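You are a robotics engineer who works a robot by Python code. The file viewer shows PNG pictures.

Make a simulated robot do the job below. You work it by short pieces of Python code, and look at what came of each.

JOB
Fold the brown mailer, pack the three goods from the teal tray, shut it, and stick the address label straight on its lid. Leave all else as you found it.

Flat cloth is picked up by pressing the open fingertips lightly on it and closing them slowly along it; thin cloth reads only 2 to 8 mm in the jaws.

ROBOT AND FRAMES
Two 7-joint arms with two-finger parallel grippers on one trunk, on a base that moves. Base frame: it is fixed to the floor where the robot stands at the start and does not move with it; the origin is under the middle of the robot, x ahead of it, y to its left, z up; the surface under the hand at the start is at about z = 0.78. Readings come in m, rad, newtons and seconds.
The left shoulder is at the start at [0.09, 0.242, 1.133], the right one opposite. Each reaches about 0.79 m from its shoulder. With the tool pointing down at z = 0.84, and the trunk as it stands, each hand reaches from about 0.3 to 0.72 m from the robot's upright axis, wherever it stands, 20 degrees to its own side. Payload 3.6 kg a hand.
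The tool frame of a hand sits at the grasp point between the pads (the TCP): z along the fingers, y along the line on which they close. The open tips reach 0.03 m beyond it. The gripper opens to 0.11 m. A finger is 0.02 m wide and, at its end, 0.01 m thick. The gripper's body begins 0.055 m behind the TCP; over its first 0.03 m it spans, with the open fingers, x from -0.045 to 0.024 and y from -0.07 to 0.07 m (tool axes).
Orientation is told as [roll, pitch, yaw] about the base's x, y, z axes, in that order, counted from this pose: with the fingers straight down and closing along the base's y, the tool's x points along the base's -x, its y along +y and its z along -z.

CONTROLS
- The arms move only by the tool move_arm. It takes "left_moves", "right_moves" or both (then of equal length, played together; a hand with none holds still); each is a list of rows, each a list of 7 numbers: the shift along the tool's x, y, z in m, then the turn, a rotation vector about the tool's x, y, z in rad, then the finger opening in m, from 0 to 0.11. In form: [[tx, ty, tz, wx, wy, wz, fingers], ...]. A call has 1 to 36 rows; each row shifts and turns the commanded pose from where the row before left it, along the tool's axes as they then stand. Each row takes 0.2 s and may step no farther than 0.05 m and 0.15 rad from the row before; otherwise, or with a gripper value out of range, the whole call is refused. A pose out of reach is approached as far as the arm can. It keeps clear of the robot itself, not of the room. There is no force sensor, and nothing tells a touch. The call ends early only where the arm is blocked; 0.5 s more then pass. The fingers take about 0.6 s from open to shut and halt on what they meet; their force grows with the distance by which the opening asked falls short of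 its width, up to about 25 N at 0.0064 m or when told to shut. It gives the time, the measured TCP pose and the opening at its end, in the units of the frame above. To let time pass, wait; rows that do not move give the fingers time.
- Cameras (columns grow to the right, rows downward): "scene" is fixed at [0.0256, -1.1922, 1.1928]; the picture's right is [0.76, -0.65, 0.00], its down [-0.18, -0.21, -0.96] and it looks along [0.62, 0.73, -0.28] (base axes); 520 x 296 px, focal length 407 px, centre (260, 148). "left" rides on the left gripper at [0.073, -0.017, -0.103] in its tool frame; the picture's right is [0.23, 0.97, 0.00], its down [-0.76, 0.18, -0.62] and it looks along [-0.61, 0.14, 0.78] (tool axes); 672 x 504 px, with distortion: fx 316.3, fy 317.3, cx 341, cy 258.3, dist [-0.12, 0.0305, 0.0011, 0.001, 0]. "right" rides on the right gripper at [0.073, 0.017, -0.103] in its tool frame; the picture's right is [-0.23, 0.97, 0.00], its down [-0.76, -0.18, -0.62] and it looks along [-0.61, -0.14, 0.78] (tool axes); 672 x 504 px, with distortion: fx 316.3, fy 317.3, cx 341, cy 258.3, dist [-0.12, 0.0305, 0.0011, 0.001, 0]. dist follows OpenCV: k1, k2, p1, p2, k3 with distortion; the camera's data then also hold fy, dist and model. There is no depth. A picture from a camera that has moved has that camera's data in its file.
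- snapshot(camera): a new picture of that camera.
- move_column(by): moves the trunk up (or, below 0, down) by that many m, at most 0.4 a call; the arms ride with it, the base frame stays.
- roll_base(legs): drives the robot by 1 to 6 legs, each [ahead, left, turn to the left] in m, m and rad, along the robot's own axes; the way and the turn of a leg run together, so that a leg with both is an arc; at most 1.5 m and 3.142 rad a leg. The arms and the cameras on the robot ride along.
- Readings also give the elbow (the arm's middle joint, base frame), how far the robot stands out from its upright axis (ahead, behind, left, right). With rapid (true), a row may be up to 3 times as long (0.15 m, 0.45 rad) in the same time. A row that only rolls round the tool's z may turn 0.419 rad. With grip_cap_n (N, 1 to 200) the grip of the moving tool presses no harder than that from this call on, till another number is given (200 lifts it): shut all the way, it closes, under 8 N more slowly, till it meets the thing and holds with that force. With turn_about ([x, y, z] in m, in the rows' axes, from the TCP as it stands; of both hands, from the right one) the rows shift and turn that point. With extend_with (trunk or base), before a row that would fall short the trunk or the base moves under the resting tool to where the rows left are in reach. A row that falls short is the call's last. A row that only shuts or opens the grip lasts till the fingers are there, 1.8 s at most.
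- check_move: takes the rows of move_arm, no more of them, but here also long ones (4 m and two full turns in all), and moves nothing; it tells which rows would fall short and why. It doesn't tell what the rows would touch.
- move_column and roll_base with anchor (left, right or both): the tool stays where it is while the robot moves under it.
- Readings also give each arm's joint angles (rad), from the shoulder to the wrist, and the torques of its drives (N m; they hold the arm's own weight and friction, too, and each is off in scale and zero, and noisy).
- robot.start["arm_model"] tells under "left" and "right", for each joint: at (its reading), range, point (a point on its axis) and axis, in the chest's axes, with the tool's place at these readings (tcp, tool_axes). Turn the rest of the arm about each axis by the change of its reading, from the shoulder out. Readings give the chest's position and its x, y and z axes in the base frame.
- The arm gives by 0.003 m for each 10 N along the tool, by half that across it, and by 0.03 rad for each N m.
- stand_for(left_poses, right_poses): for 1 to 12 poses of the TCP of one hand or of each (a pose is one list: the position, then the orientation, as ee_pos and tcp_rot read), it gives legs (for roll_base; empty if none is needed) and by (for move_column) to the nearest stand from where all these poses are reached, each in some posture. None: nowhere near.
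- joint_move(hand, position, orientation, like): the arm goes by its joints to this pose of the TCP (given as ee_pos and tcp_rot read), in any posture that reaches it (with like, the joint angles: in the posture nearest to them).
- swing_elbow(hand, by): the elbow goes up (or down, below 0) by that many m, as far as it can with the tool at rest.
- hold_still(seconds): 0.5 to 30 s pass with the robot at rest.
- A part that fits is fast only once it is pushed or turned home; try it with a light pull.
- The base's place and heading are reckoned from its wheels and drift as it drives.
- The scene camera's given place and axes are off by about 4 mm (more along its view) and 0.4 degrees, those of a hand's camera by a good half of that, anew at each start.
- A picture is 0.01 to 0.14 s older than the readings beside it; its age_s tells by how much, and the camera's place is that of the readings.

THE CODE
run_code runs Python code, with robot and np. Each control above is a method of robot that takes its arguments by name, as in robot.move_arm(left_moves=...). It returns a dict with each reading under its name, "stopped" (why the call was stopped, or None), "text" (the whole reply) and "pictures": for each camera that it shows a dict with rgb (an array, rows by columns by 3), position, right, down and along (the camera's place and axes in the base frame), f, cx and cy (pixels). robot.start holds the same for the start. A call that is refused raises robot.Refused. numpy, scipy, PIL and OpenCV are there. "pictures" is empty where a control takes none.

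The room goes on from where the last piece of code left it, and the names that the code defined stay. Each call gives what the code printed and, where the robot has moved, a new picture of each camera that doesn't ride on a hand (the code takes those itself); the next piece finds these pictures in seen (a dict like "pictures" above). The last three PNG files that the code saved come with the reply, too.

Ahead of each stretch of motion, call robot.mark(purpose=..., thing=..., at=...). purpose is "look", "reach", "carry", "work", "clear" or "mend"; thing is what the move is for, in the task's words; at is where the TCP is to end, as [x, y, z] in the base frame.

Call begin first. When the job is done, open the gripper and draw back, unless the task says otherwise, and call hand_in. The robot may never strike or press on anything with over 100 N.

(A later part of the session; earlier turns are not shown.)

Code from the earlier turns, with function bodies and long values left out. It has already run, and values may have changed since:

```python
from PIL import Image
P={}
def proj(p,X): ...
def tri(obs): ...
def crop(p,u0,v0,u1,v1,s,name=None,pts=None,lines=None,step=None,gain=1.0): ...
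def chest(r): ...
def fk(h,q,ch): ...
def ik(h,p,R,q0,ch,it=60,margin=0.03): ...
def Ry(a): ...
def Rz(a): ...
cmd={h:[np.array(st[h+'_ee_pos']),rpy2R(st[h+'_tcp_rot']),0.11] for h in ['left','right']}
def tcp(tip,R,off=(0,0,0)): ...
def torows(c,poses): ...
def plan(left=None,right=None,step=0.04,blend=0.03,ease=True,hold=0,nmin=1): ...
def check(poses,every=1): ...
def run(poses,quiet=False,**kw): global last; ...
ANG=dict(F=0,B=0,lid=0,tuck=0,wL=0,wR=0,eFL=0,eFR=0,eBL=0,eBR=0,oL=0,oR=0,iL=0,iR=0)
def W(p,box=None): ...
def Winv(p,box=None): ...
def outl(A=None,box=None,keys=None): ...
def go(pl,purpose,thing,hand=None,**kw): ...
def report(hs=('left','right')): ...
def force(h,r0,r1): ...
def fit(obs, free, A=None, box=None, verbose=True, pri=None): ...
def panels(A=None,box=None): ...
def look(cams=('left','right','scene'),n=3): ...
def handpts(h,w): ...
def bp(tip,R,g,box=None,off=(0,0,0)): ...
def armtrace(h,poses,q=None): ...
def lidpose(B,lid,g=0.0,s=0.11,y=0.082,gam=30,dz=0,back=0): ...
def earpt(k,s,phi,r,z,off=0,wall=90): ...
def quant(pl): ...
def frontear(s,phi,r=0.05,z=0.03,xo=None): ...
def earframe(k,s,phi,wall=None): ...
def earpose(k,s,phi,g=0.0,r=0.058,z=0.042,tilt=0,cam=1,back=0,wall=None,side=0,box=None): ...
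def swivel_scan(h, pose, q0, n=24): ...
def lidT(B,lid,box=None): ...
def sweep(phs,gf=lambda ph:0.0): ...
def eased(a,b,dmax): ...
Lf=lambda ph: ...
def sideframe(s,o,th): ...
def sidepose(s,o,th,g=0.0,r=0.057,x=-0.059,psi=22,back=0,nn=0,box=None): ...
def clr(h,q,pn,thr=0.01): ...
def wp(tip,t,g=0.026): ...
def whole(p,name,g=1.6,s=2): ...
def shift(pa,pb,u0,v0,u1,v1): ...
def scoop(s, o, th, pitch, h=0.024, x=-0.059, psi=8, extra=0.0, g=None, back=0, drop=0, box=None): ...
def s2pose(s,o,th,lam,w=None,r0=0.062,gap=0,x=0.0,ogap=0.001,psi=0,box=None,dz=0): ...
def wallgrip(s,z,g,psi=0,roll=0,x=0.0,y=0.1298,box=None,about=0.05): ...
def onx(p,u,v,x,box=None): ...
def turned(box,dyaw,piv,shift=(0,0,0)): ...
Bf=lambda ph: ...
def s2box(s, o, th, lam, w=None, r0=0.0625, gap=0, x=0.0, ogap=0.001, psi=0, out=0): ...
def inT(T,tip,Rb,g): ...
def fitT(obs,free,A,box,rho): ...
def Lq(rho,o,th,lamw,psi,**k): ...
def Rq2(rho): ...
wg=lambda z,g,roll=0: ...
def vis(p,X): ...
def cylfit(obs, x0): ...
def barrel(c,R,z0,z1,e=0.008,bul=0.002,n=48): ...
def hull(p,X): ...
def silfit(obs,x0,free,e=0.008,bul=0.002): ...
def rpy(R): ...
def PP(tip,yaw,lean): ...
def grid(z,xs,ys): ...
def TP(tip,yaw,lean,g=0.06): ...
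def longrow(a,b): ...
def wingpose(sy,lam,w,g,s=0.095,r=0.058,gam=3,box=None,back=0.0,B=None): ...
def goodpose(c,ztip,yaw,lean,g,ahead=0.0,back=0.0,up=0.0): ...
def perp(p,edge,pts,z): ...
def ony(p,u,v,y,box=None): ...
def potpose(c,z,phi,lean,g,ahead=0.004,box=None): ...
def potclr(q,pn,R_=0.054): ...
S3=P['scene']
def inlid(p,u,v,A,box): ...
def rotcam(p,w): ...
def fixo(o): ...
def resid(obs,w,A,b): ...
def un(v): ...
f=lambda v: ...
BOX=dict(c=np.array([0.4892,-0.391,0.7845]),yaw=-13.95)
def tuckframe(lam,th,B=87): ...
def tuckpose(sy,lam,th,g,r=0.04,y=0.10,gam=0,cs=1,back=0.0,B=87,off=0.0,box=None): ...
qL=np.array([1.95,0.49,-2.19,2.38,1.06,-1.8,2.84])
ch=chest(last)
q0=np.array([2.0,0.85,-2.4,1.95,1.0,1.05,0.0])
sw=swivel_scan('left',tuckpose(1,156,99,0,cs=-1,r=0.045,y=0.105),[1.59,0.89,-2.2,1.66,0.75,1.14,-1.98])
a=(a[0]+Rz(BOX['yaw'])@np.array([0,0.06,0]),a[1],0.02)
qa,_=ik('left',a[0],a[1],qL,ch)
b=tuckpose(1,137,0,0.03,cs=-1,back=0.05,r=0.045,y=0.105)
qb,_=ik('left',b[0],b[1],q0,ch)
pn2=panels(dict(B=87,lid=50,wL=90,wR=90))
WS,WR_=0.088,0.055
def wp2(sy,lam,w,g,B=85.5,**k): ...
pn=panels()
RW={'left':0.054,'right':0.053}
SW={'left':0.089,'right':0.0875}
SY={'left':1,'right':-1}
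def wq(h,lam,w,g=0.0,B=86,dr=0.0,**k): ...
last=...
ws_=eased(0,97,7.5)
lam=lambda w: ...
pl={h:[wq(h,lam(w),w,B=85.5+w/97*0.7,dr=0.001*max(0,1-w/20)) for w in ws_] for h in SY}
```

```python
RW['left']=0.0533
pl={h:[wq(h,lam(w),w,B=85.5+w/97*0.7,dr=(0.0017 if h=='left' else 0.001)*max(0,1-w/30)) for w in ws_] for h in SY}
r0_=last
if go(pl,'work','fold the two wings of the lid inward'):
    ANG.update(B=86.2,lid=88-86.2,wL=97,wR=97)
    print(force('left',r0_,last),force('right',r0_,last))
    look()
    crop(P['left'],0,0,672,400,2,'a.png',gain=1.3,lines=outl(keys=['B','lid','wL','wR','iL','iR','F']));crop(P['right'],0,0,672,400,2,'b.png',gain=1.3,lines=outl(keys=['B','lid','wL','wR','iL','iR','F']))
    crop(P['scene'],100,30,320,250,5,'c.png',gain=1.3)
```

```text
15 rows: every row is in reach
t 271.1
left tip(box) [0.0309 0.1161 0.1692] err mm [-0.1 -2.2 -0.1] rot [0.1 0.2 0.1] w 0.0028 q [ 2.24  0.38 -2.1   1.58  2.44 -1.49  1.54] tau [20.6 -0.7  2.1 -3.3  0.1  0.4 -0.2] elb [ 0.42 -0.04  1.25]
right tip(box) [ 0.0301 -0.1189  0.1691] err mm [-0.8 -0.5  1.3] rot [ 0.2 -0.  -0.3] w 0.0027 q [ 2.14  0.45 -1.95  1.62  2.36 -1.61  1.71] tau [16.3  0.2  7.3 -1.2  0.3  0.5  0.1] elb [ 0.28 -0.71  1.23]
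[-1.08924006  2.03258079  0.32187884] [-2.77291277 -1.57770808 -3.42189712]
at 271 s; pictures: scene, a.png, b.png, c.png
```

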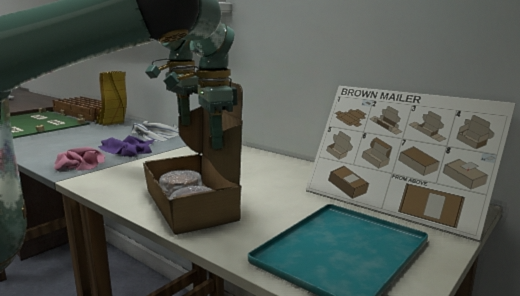

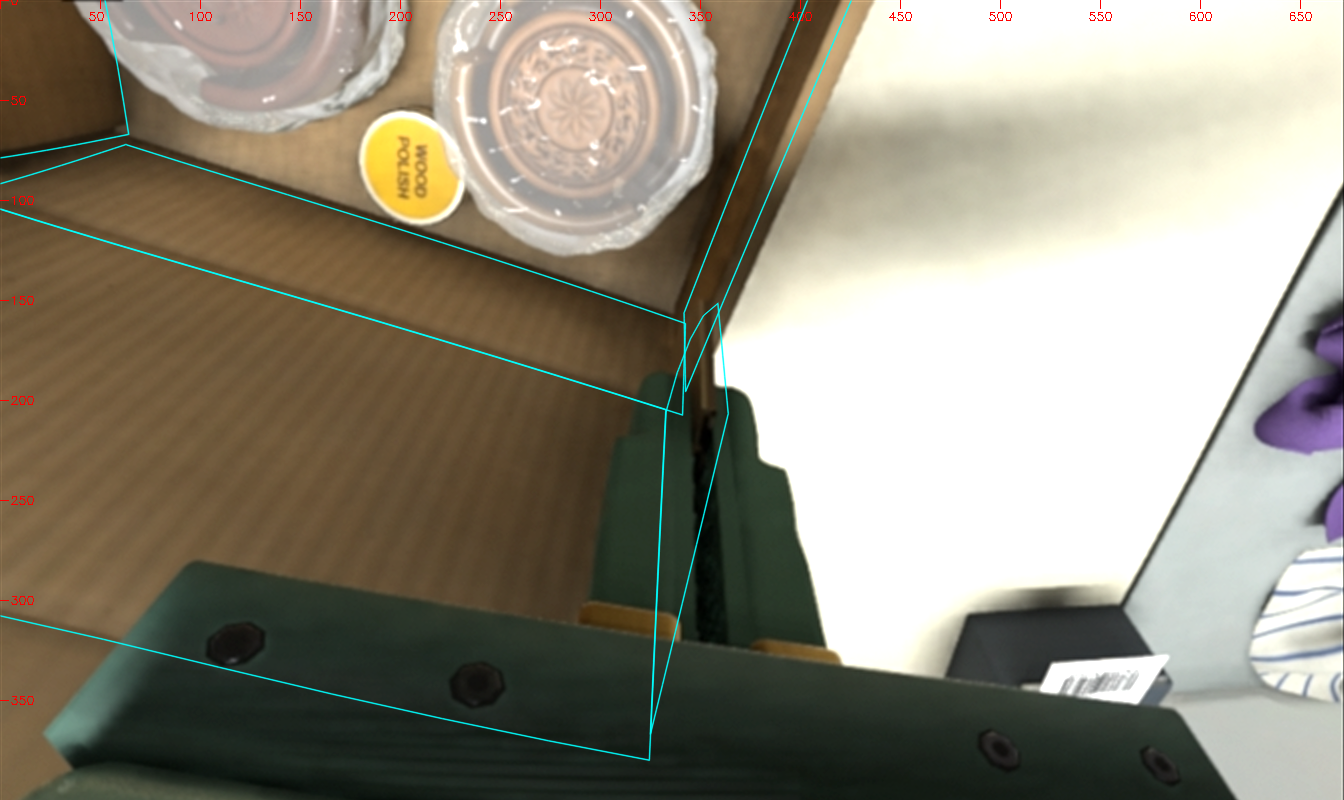

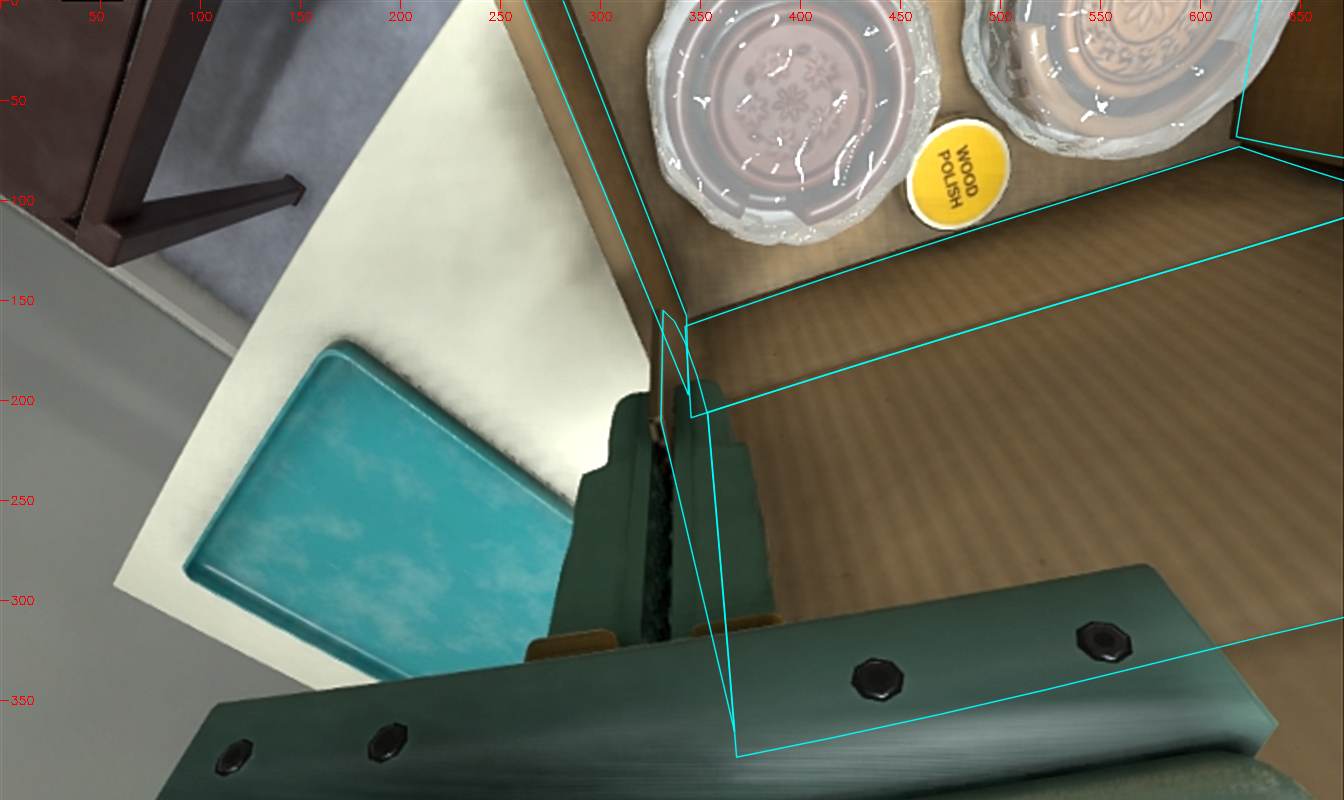

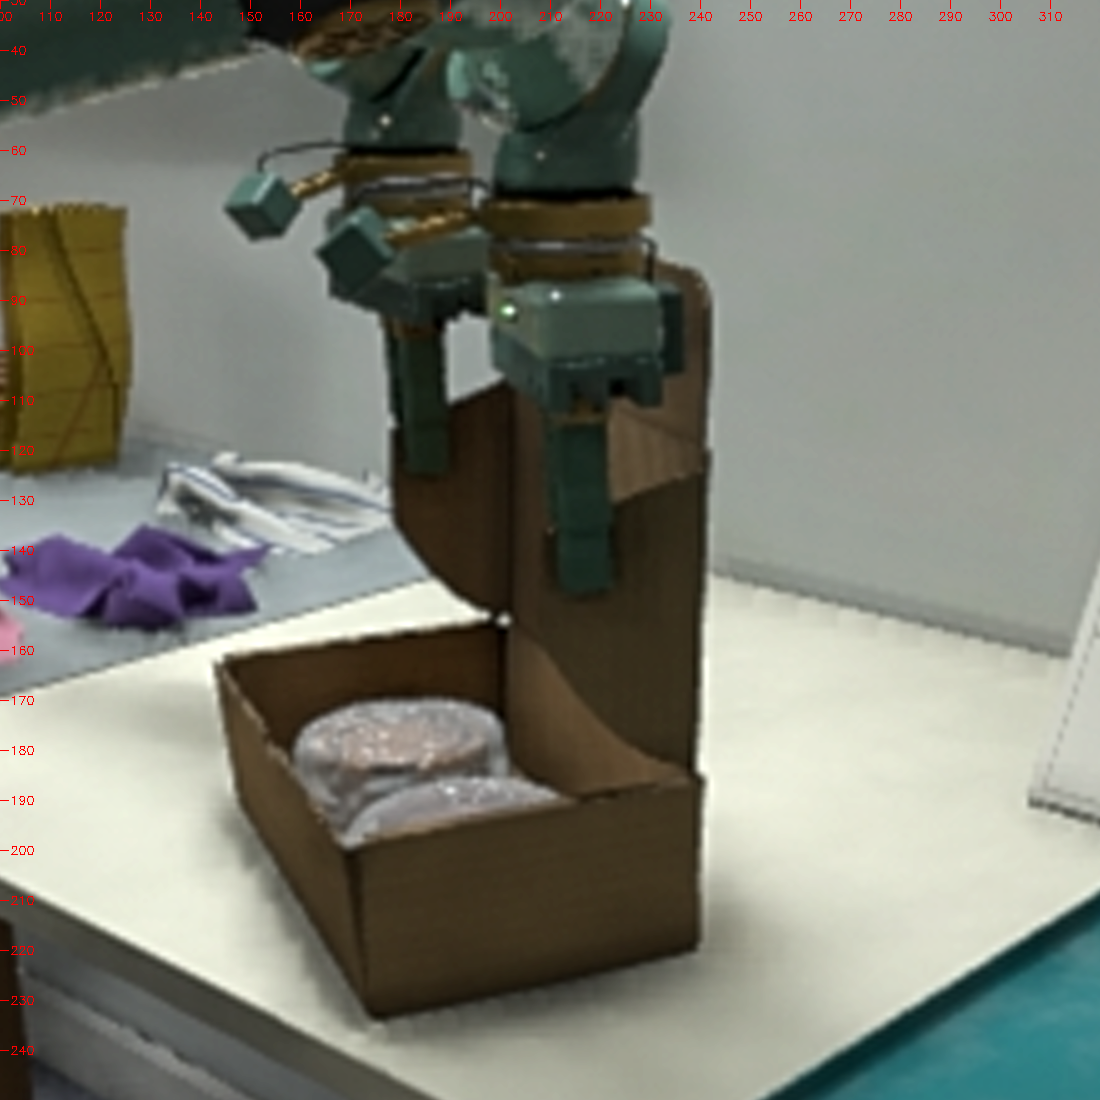

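```python
ls=eased(88,133,6.0)
pl={h:[wq(h,l,97-3*max(0,(l-115)/18),B=86.5) for l in ls] for h in SY}
for h in pl: armtrace(h,pl[h][::3]+pl[h][-1:])
r0_=last
if go(pl,'work','tip the lid forward, wings inside the side walls'):
    ANG.update(B=86.5,lid=133-86.5,wL=94,wR=94)
    print(force('left',r0_,last),force('right',r0_,last))
    look()
    crop(P['left'],0,0,672,400,2,'a.png',gain=1.6,lines=outl(keys=['B','lid','wL','wR','iL','iR','F']));crop(P['right'],0,0,672,400,2,'b.png',gain=1.6,lines=outl(keys=['B','lid','wL','wR','iL','iR','F']))
    crop(P['scene'],80,50,300,250,5,'c.png',gain=1.3)
```

```text
[ 2.25  0.41 -2.11  1.66  2.35 -1.42  1.58] 0.0 elb [ 0.42 -0.02  1.26] wr [ 0.53 -0.28  1.17]
[ 2.35  0.46 -2.22  2.06  1.78 -1.16  1.98] 0.0 elb [ 0.41 -0.01  1.27] wr [ 0.44 -0.26  1.14]
[ 2.3   0.4  -2.34  2.32  1.19 -1.3   2.59] 0.0 elb [ 0.42 -0.02  1.26] wr [ 0.37 -0.24  1.07]
[ 2.23  0.36 -2.39  2.37  1.04 -1.48  2.8 ] 0.0002 elb [ 0.43 -0.04  1.24] wr [ 0.35 -0.23  1.04]
[ 2.14  0.47 -1.95  1.69  2.28 -1.57  1.75] 0.0 elb [ 0.28 -0.71  1.23] wr [ 0.47 -0.51  1.17]
[ 2.19  0.52 -2.04  2.07  1.78 -1.39  2.12] 0.0001 elb [ 0.26 -0.73  1.24] wr [ 0.39 -0.49  1.13]
[ 2.15  0.46 -2.18  2.32  1.29 -1.52  2.61] 0.0 elb [ 0.28 -0.71  1.22] wr [ 0.31 -0.47  1.07]
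[ 2.1   0.41 -2.25  2.37  1.15 -1.67  2.81] 0.0001 elb [ 0.29 -0.7   1.21] wr [ 0.29 -0.47  1.04]
9 rows: every row is in reach
t 273.3
left tip(box) [-0.0173  0.1192  0.1096] err mm [ 1.8 -2.2  2.2] rot [-0.3 -0.2  0. ] w 0.0028 q [ 2.05  0.5  -2.21  2.37  1.08 -1.65  2.68] tau [15.5 -1.4  1.2  0.3 -0.5 -0.  -0.3] elb [ 0.44 -0.    1.2 ]
right tip(box) [-0.0182 -0.1201  0.1084] err mm [0.4 0.9 1.8] rot [-0.  -0.3 -0.1] w 0.0027 q [ 2.    0.48 -2.15  2.37  1.17 -1.78  2.76] tau [12.4  0.7  5.2  0.9 -0.5 -0.1  0.1] elb [ 0.28 -0.72  1.18]
[ 4.80626351 -0.90533927 -5.98663918] [ 0.01323835  0.75333859 -3.07744608]
at 273 s; pictures: scene, a.png, b.png, c.png
```

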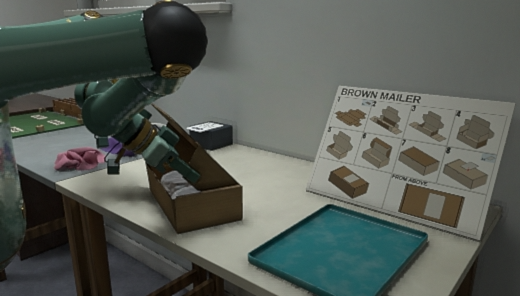

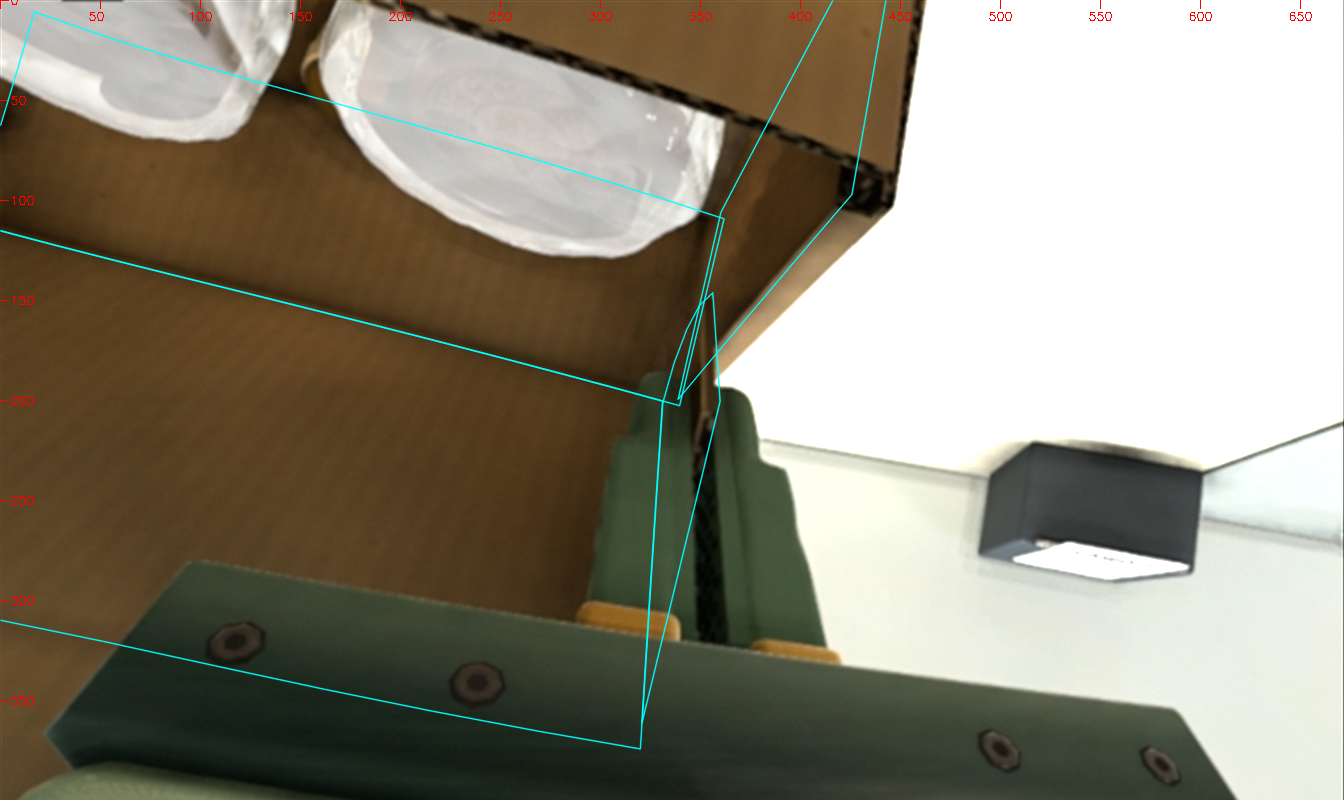

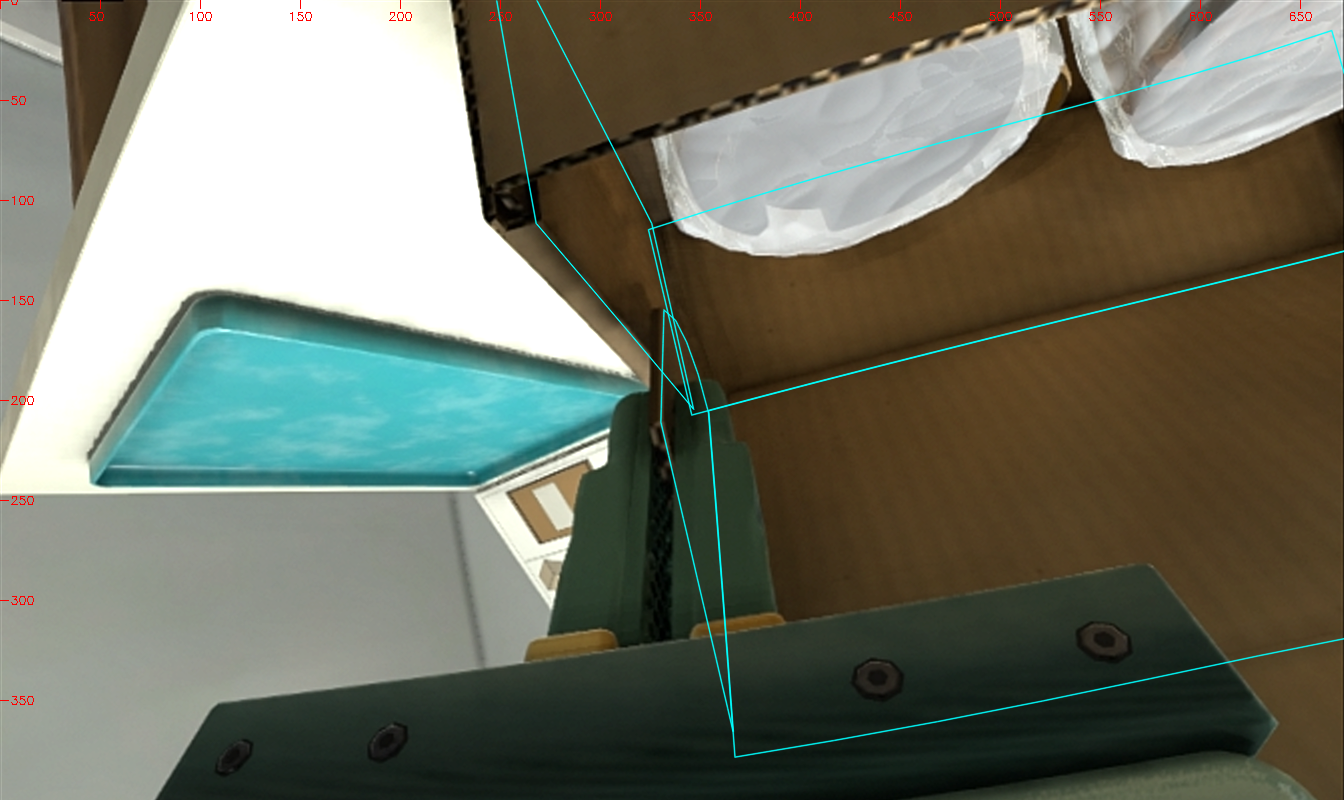

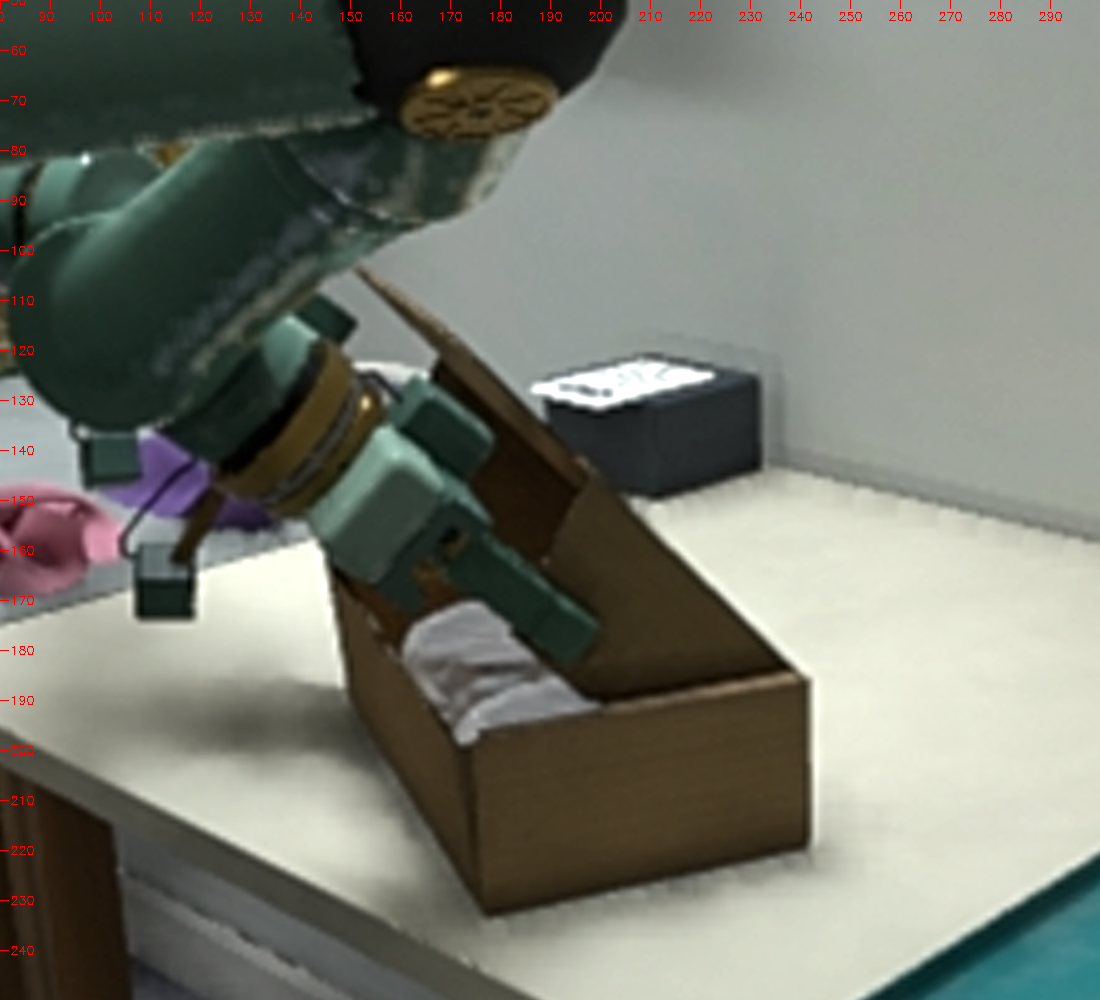

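```python
cl=P['left'];cr=P['right'];S4=P['scene']
print(shift(S3,S4,170,205,245,240))
ims=[crop(cl,400,60,470,120,9,gain=2.2),crop(cr,220,70,290,130,9,gain=2.2)]
Image.fromarray(np.hstack(ims)).save('a.png')
ch=chest(last);qL=np.array(last['left_joint angles'])
pn2=panels()
def trial(dy,dz,yaw,backB,verbose=False):
    a0=wq('left',133,94,0.018,B=86.5,back=0.045)
    tip=a0[0]+0.03*a0[1][:,2]+Rz(BOX['yaw'])@np.array([0,dy,dz]);Ra=Rz(yaw)@a0[1];a=(tcp(tip,Ra),Ra,0.03)
    q=qL.copy()
    sv=list(cmd['left']);pl=plan(left=[a0,a]);
    for p,R,g in pl['left']: q,e=ik('left',p,R,q,ch)
    b=tuckpose(1,133,2,0.03,cs=-1,back=backB,r=0.045,y=0.105,B=86.5);qb,_=ik('left',b[0],b[1],q0,ch)
    m=1;ys=[]
    for t in np.linspace(0,1,15):
        p,R=fk('left',q+(qb-q)*t,ch)[:2];c=clr('left',(p,R,0.03),pn2,0.08);m=min([m]+[v/1000 for v in c.values()]);ys.append(Winv(p+0.03*R[:,2]))
        if verbose: print(round(t,2),ys[-1].round(3),min(c.items(),key=lambda x:x[1]) if c else '')
    print(dy,dz,yaw,backB,q.round(2),qb.round(2),'min clr',m)
    return a0,a,b,qb
for args in ((0.10,0.03,-20,0.08),(0.10,0.04,-45,0.06),(0.10,0.05,-60,0.06),(0.13,0.04,-45,0.07),(0.13,0.04,-70,0.06)): trial(*args)
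```

```text
(array([-2.17,  0.44]), 0.974)
0.1 0.03 -20 0.08 [ 2.01  1.33 -1.93  2.48  1.18 -1.08  1.36] [ 2.12  1.08 -2.49  1.74  0.03  1.36 -0.29] min clr 0.025
0.1 0.04 -45 0.06 [ 2.23  1.45 -2.12  2.38  1.61 -0.78  0.45] [ 2.11  1.04 -2.48  1.77  0.09  1.29 -0.3 ] min clr 0.037
0.1 0.05 -60 0.06 [ 2.26  1.41 -2.13  2.23  2.11 -0.83 -0.15] [ 2.11  1.04 -2.48  1.77  0.09  1.29 -0.3 ] min clr 0.041
0.13 0.04 -45 0.07 [ 2.24  1.53 -2.11  2.33  1.76 -0.82  0.26] [ 2.11  1.06 -2.49  1.76  0.06  1.32 -0.29] min clr 0.051
0.13 0.04 -70 0.06 [ 2.23  1.42 -2.13  2.06  2.44 -0.99 -0.56] [ 2.11  1.04 -2.48  1.77  0.09  1.29 -0.3 ] min clr 0.045
at 273 s; pictures: a.png
```

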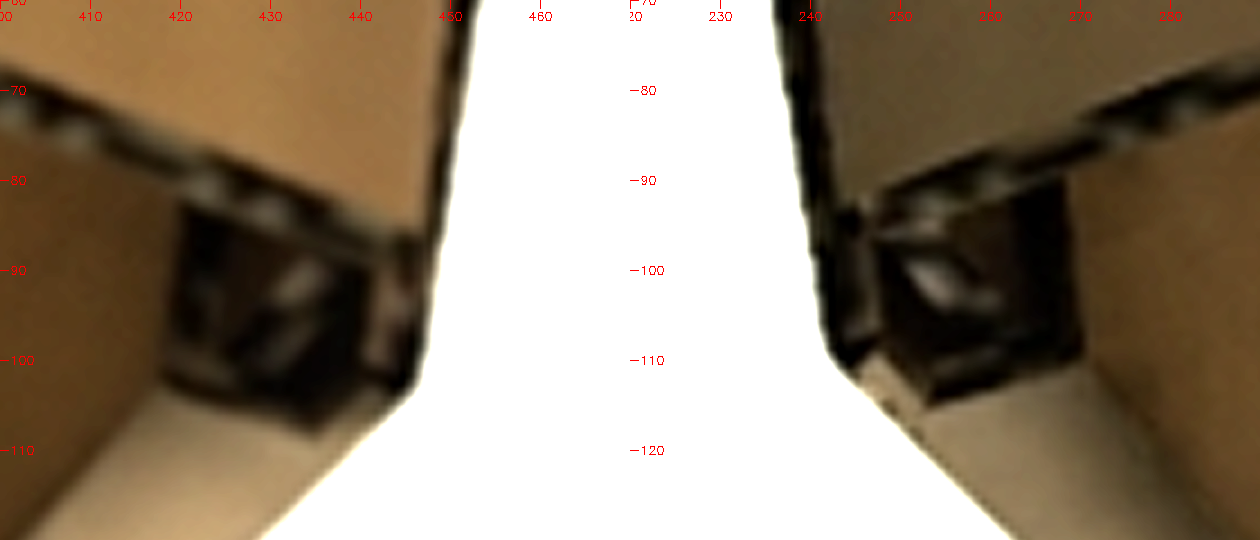

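```python
oL=[(cl,('F',2),441,88),(cl,(-0.0699,0.1285,0.0805),418,102.5),(cl,(-0.075,0.1355,0.0795),444,101),(cl,('F',1,2),240,14),(cl,('lid',0,3),50,124),(cl,('lid',0,3),300,186)]
oR=[(cr,('F',1),248,94),(cr,(-0.0699,-0.1285,0.0805),270,110),(cr,(-0.075,-0.1355,0.0795),245,109),(cr,('F',1,2),530,8),(cr,('lid',0,3),380,194),(cr,('lid',0,3),650,128)]
_=fit(oL,['x','y','yaw','F']);_=fit(oR,['x','y','yaw','F'])
A1,B1=fit(oL+oR,['x','y','yaw','F'])
print(shift(S3,S4,232,195,246,225),shift(S3,S4,168,205,184,238),shift(S3,S4,140,175,160,200))
crop(S4,130,90,260,245,7,'a.png',gain=1.5,lines=outl(keys=['base','F','lid','tuck','wR','oR']))
```

```text
c [ 0.4864 -0.3938  0.7845] yaw -16.59 {'F': np.float64(87.3)} res [[-0.6, 1.4], [0.1, -0.1], [0.5, -1.3], [1.3, 0.0], [-1.7, 0.0], [-6.6, 0.0]]
c [ 0.49   -0.3912  0.7845] yaw -14.32 {'F': np.float64(86.8)} res [[0.5, 1.8], [0.4, 0.5], [-0.7, -1.8], [1.6, 0.0], [-4.1, 0.0], [-3.3, 0.0]]
c [ 0.491  -0.3925  0.7845] yaw -14.89 {'F': np.float64(86.5)} res [[1.4, -0.2], [0.9, 0.8], [1.0, -0.8], [-0.9, 0.0], [-4.3, 0.0], [-7.0, 0.0], [-0.8, 1.4], [-0.5, 0.9], [-1.6, -1.6], [0.5, 0.0], [-4.2, 0.0], [-4.2, 0.0]]
(array([0.65, 3.25]), 0.643) (array([ 2.44, -0.6 ]), 0.954) (array([  0.86, -12.34]), 0.939)
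at 273 s; pictures: a.png
```

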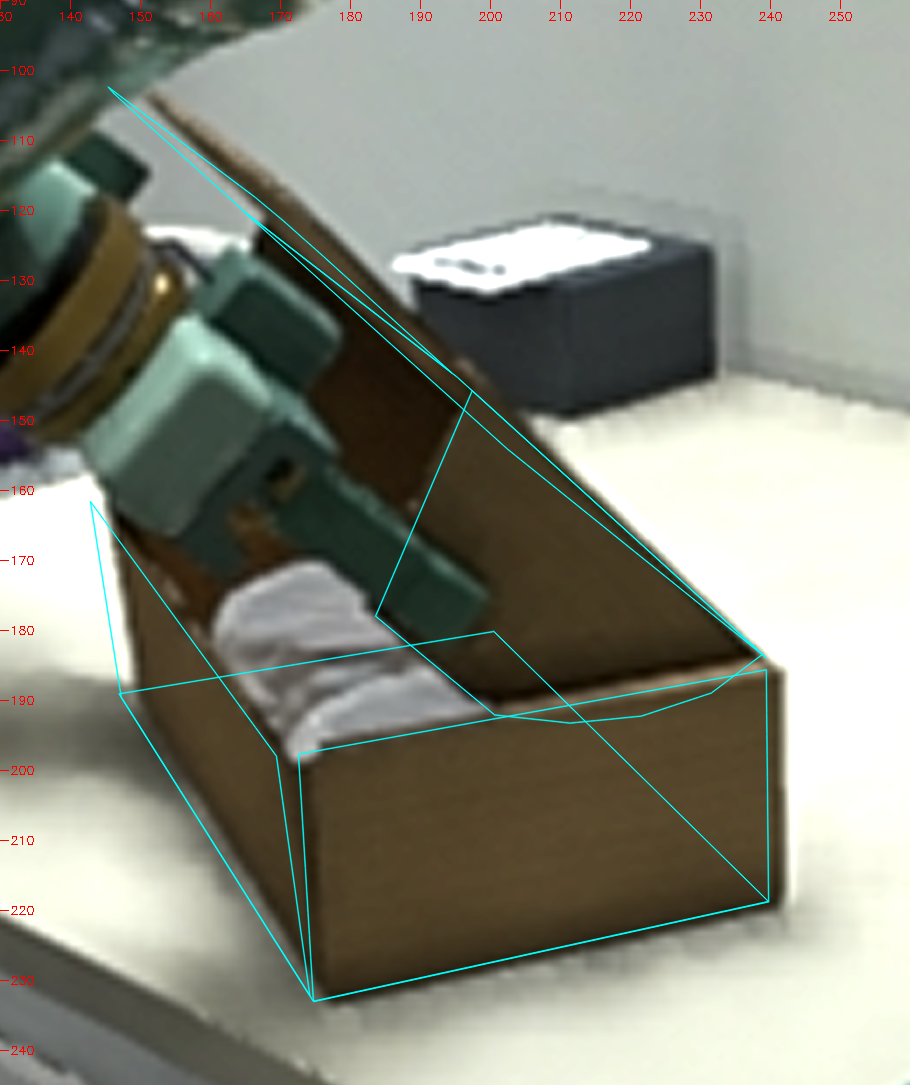

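```python
pts=[(-0.075,-0.1368,-0.0026),(0.075,-0.1368,-0.0026),(-0.0763,0.133,-0.0026)]
old=[(174.7,233.3),(239.5,219.5),(147,189)]
print([ (proj(S3,W(x))[0]-o_).round(1) for x,o_ in zip(pts,old)])
ims=[crop(s_,135,150,255,240,7,gain=1.5) for s_ in (S3,S4)]
Image.fromarray(np.hstack(ims)).save('a.png')
oL+=[(cl,('F',2,3),451,20)];oR+=[(cr,('F',0,1),231,10)]
A1,B1=fit(oL[:-1]+oR[:-1],['x','y','z','yaw','F','B'])
A1,B1=fit(oL[:-1]+oR[:-1],['x','y','z','yaw'])
print(tri([(cl,441,88)]+[(S4,146.3,161.5)]))
```

```text
[array([0.2, 1.1]), array([0.5, 0.5]), array([-0.3,  1.4])]
c [ 0.492  -0.3928  0.7839] yaw -14.88 {'F': np.float64(86.2), 'B': np.float64(94.8)} res [[0.6, -0.7], [-0.2, 0.8], [-0.3, -0.7], [-0.8, 0.0], [0.9, 0.0], [-2.1, 0.0], [-0.1, 0.9], [0.5, 1.0], [-0.3, -1.5], [0.5, 0.0], [0.4, 0.0], [0.7, 0.0]]
c [ 0.4932 -0.3931  0.7829] yaw -14.86 {} res [[-0.2, -2.0], [-1.2, 0.0], [-1.6, -1.6], [0.2, 0.0], [-3.0, 0.0], [-5.8, 0.0], [0.8, -0.4], [1.5, 0.2], [1.1, -2.3], [1.6, 0.0], [-2.9, 0.0], [-2.8, 0.0]]
(array([ 0.45149142, -0.24468512,  0.86195528]), [array([-0.5,  2. ]), array([-0.1,  0.2])])
at 273 s; pictures: a.png
```

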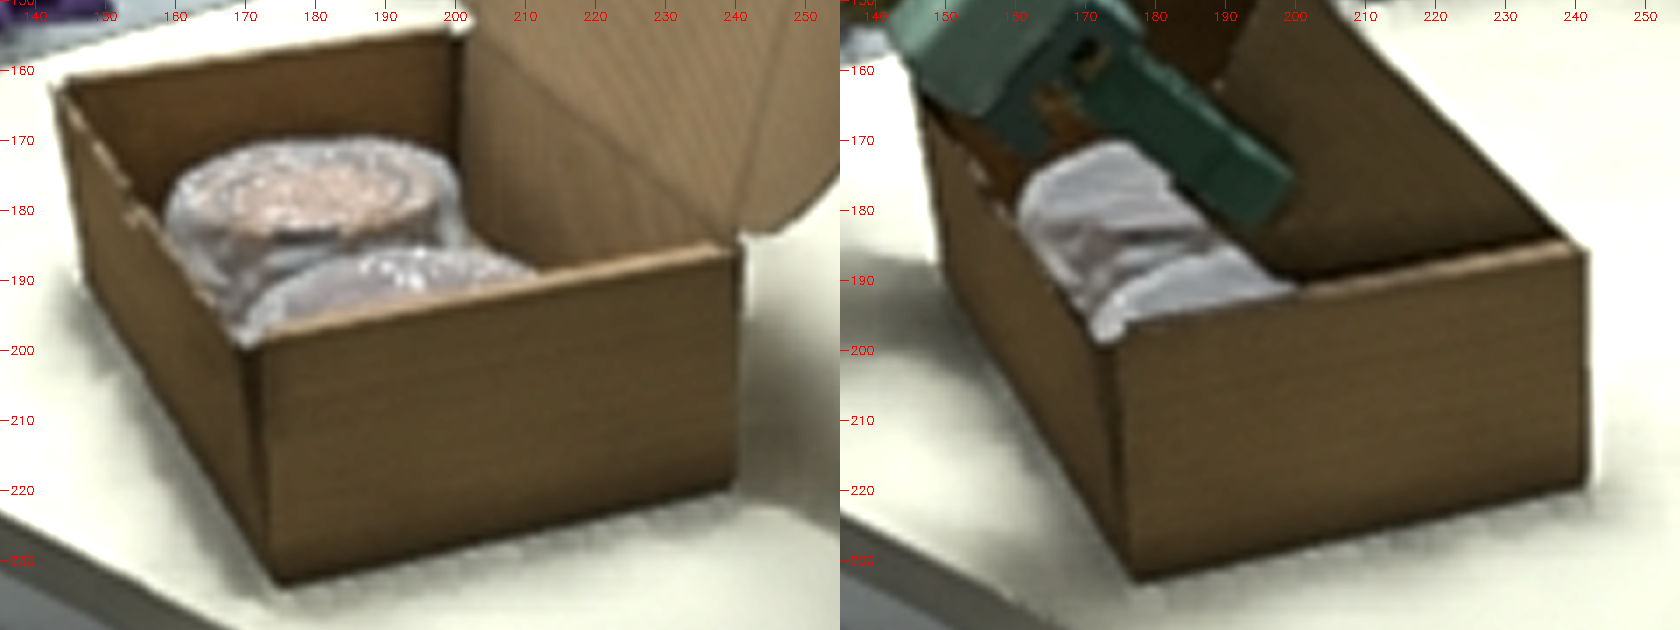

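```python
BOX=dict(c=np.array([0.4935,-0.3925,0.784]),yaw=-14.6);ANG.update(B=90,lid=43,F=86,tuck=2)
pL,RL,_=cmd['left']
o0=(pL,RL,0.016)
a0=(pL-0.045*RL[:,2]+[0,0,-0.002],RL,0.018)
tip=a0[0]+0.03*RL[:,2]+Rz(BOX['yaw'])@np.array([0.015,0.11,0.035]);Ra=Rz(-45)@RL
a1=(a0[0]+Rz(BOX['yaw'])@np.array([0.0,0.05,-0.002]),Rz(-10)@RL,0.022)
a=(tcp(tip,Ra),Ra,0.03)
sv=list(cmd['left']);cmd['left']=list(o0);pl=plan(left=[a0,a1,a],step=0.035,blend=0.012);cmd['left']=sv
pl={'left':[o0,o0]+pl['left']}
pn2=panels()
for i,q_ in enumerate(pl['left']): print(i,clr('left',q_,pn2,0.014))
armtrace('left',pl['left'][1::2]+pl['left'][-1:]);check(pl)
```

```text
0 {'fP-wL': 8, 'fM-wL': 8, 'body-tuck': 8}
1 {'fP-wL': 8, 'fM-wL': 8, 'body-tuck': 8}
2 {'fP-wL': 9, 'fM-wL': 8, 'body-tuck': 9}
3 {'fM-wL': 13, 'body-tuck': 13}
4 {}
5 {}
6 {}
7 {}
8 {}
9 {}
10 {}
[ 2.05  0.51 -2.21  2.37  1.07 -1.64  2.67] 0.0 elb [0.43 0.   1.19] wr [ 0.35 -0.23  1.04]
[ 2.11  0.58 -2.18  2.48  1.16 -1.66  2.62] 0.0109 elb [0.42 0.02 1.21] wr [ 0.33 -0.21  1.07]
[ 2.13  1.01 -2.2   2.48  0.93 -1.17  1.88] 0.0189 elb [0.36 0.14 1.18] wr [ 0.37 -0.13  1.08]
[ 2.27  1.26 -2.3   2.48  1.01 -0.85  1.3 ] 0.0001 elb [0.3  0.19 1.17] wr [ 0.38 -0.07  1.09]
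[ 2.45  1.37 -2.41  2.34  1.5  -0.67  0.53] 0.0 elb [0.27 0.21 1.17] wr [ 0.42 -0.03  1.11]
[ 2.47  1.39 -2.42  2.31  1.65 -0.67  0.35] 0.0 elb [0.27 0.21 1.17] wr [ 0.43 -0.02  1.11]
11 rows: left hand would fall short: row 4, 5, 6, 7, 8, 9, 10, 11 (row 4: joint 4 at its end (1 is at the shoulder); short by 0.005 m and 0.0 rad; another posture of the arm reaches the last pose; with extend_with the robot looks for a place from which the rows are in reach)
at 273 s; pictures: scene
```

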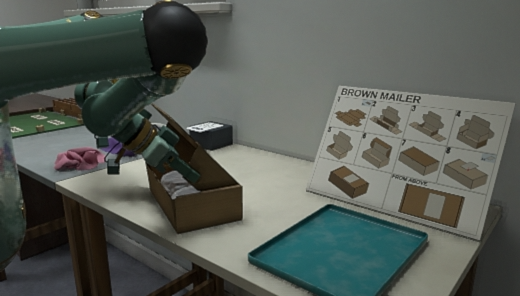

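```python
RLb=Rz(-BOX['yaw'])@RL;tL=Winv(pL+0.03*RL[:,2]);print(tL)
Rs=Ry(8)@RLb;print(Rs[:,2],RLb[:,2])
a0=bp(tL+[-0.031,0.001,-0.008],Rs,0.016)
a1=bp([tL[0]-0.028,0.168,tL[2]-0.005],Rz(-22)@Rs,0.02)
a2=bp([-0.028,0.20,0.12],Rz(-38)@Rs,0.03)
a=bp([-0.025,0.22,0.16],Rz(-46)@Ry(2)@RLb,0.03)
sv=list(cmd['left']);cmd['left']=list(o0);pl=plan(left=[a0,a1,a2,a],step=0.03,blend=0.008);cmd['left']=sv
pl={'left':[o0,o0]+pl['left']}
for i,q_ in enumerate(pl['left']): print(i,Winv(q_[0]+0.03*q_[1][:,2]).round(3),clr('left',q_,pn2,0.014))
armtrace('left',pl['left'][1:]);check(pl)
```

```text
[-0.02561062  0.12111837  0.1078793 ]
[ 0.6154702   0.01180996 -0.78807167] [ 0.71915886  0.01180996 -0.69474532]
0 [-0.026  0.121  0.108] {'fP-wL': 8, 'fM-wL': 8, 'body-tuck': 8}
1 [-0.026  0.121  0.108] {'fP-wL': 8, 'fM-wL': 8, 'body-tuck': 8}
2 [-0.037  0.121  0.105] {'fP-wL': 9, 'fM-wL': 7, 'body-tuck': 13}
3 [-0.056  0.124  0.1  ] {'fP-wL': 13, 'fP-oL': 13, 'fP-iL': 13, 'fM-wL': 4}
4 [-0.055  0.135  0.101] {'fM-wL': 2}
5 [-0.055  0.148  0.102] {'fM-wL': 8}
6 [-0.054  0.16   0.102] {}
7 [-0.051  0.171  0.105] {}
8 [-0.041  0.183  0.111] {}
9 [-0.032  0.195  0.117] {}
10 [-0.027  0.206  0.132] {}
11 [-0.026  0.215  0.151] {}
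12 [-0.025  0.22   0.16 ] {}
[ 2.05  0.51 -2.21  2.37  1.07 -1.64  2.67] 0.0 elb [0.43 0.   1.19] wr [ 0.35 -0.23  1.04]
[ 2.06  0.51 -2.21  2.38  1.12 -1.62  2.65] 0.0 elb [0.43 0.   1.2 ] wr [ 0.34 -0.23  1.05]
[ 2.08  0.53 -2.2   2.41  1.19 -1.56  2.59] 0.0 elb [0.43 0.01 1.2 ] wr [ 0.34 -0.23  1.06]
[ 2.08  0.64 -2.22  2.44  1.09 -1.46  2.41] 0.0 elb [0.42 0.04 1.2 ] wr [ 0.35 -0.2   1.06]
[ 2.1   0.75 -2.25  2.45  1.   -1.33  2.21] 0.0 elb [0.41 0.07 1.19] wr [ 0.36 -0.18  1.06]
[ 2.13  0.85 -2.29  2.45  0.94 -1.18  2.  ] 0.0001 elb [0.39 0.1  1.19] wr [ 0.37 -0.15  1.06]
[ 2.18  0.94 -2.34  2.43  0.92 -1.02  1.76] 0.0001 elb [0.37 0.13 1.19] wr [ 0.38 -0.13  1.06]
[ 2.25  1.   -2.39  2.38  0.98 -0.84  1.49] 0.0001 elb [0.36 0.14 1.2 ] wr [ 0.4  -0.11  1.07]
[ 2.34  1.03 -2.48  2.32  1.09 -0.68  1.19] 0.0002 elb [0.35 0.15 1.21] wr [ 0.42 -0.09  1.07]
[ 2.43  1.09 -2.54  2.27  1.28 -0.56  0.84] 0.0 elb [0.33 0.16 1.21] wr [ 0.44 -0.07  1.09]
[ 2.48  1.17 -2.54  2.25  1.5  -0.53  0.52] 0.0002 elb [0.31 0.18 1.2 ] wr [ 0.44 -0.05  1.1 ]
[ 2.51  1.21 -2.54  2.24  1.63 -0.53  0.36] 0.0 elb [0.3  0.19 1.2 ] wr [ 0.45 -0.04  1.1 ]
13 rows: every row is in reach
at 273 s; pictures: scene
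```

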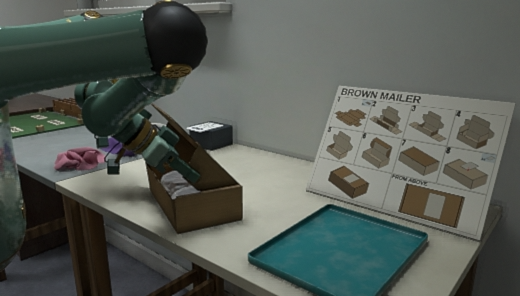

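```python
Rs=Ry(9)@RLb
a0=bp(tL+[-0.039,0.001,-0.010],Rs,0.016)
a1=bp([tL[0]-0.036,0.168,tL[2]-0.007],Rz(-25)@Rs,0.02)
a2=bp([-0.03,0.20,0.12],Rz(-40)@Rs,0.03)
sv=list(cmd['left']);cmd['left']=list(o0);pl=plan(left=[a0,a1,a2,a],step=0.03,blend=0.006);cmd['left']=sv
pl={'left':[o0,o0]+pl['left']}
cs_=[clr('left',q_,pn2,0.014) for q_ in pl['left']];print(cs_)
if min(min(c.values()) for c in cs_ if c)>=6 and go(pl,'clear','left wing of the lid',grip_cap_n=200):
    look()
    crop(P['left'],0,0,672,400,2,'a.png',gain=1.4,lines=outl(keys=['lid','wL','tuck','oL','F']))
    crop(P['scene'],80,50,300,250,5,'c.png',gain=1.3)
    report()
```

```text
[{'fP-wL': 8, 'fM-wL': 8, 'body-tuck': 8}, {'fP-wL': 8, 'fM-wL': 8, 'body-tuck': 8}, {'fP-wL': 9, 'fM-wL': 7, 'body-tuck': 14}, {'fP-wL': 14, 'fP-oL': 12, 'fP-iL': 12, 'fM-wL': 9}, {'fP-oL': 12, 'fM-wL': 10}, {'fM-wL': 10, 'fM-oL': 13, 'fM-iL': 13}, {'fM-oL': 14}, {}, {}, {}, {}, {}, {}, {}]
14 rows: every row is in reach
t 277.5
left tip(box) [-0.0229  0.217   0.1605] err mm [ 1.2 -3.5  0.4] rot [-0.1 -0.1  0.1] w 0.03 q [ 2.22  1.3  -2.18  2.24  1.62 -0.7   0.4 ] tau [11.3 -5.8  1.8 -0.4 -0.1  0.5 -0.2] elb [0.3  0.2  1.17]
left tip(box) [-0.0229  0.217   0.1605] err mm [ 1.2 -3.5  0.4] rot [-0.1 -0.1  0.1] w 0.03 q [ 2.22  1.3  -2.18  2.24  1.62 -0.7   0.4 ] tau [11.3 -5.8  1.8 -0.4 -0.1  0.5 -0.2] elb [0.3  0.2  1.17]
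right tip(box) [-0.0212 -0.1201  0.1089] err mm [0.5 0.7 1.9] rot [-0.1 -0.2 -0.1] w 0.0027 q [ 2.    0.48 -2.15  2.37  1.17 -1.78  2.75] tau [12.3  0.8  5.   0.6 -0.6 -0.3  0.2] elb [ 0.28 -0.72  1.18]
at 278 s; pictures: scene, a.png, c.png
```

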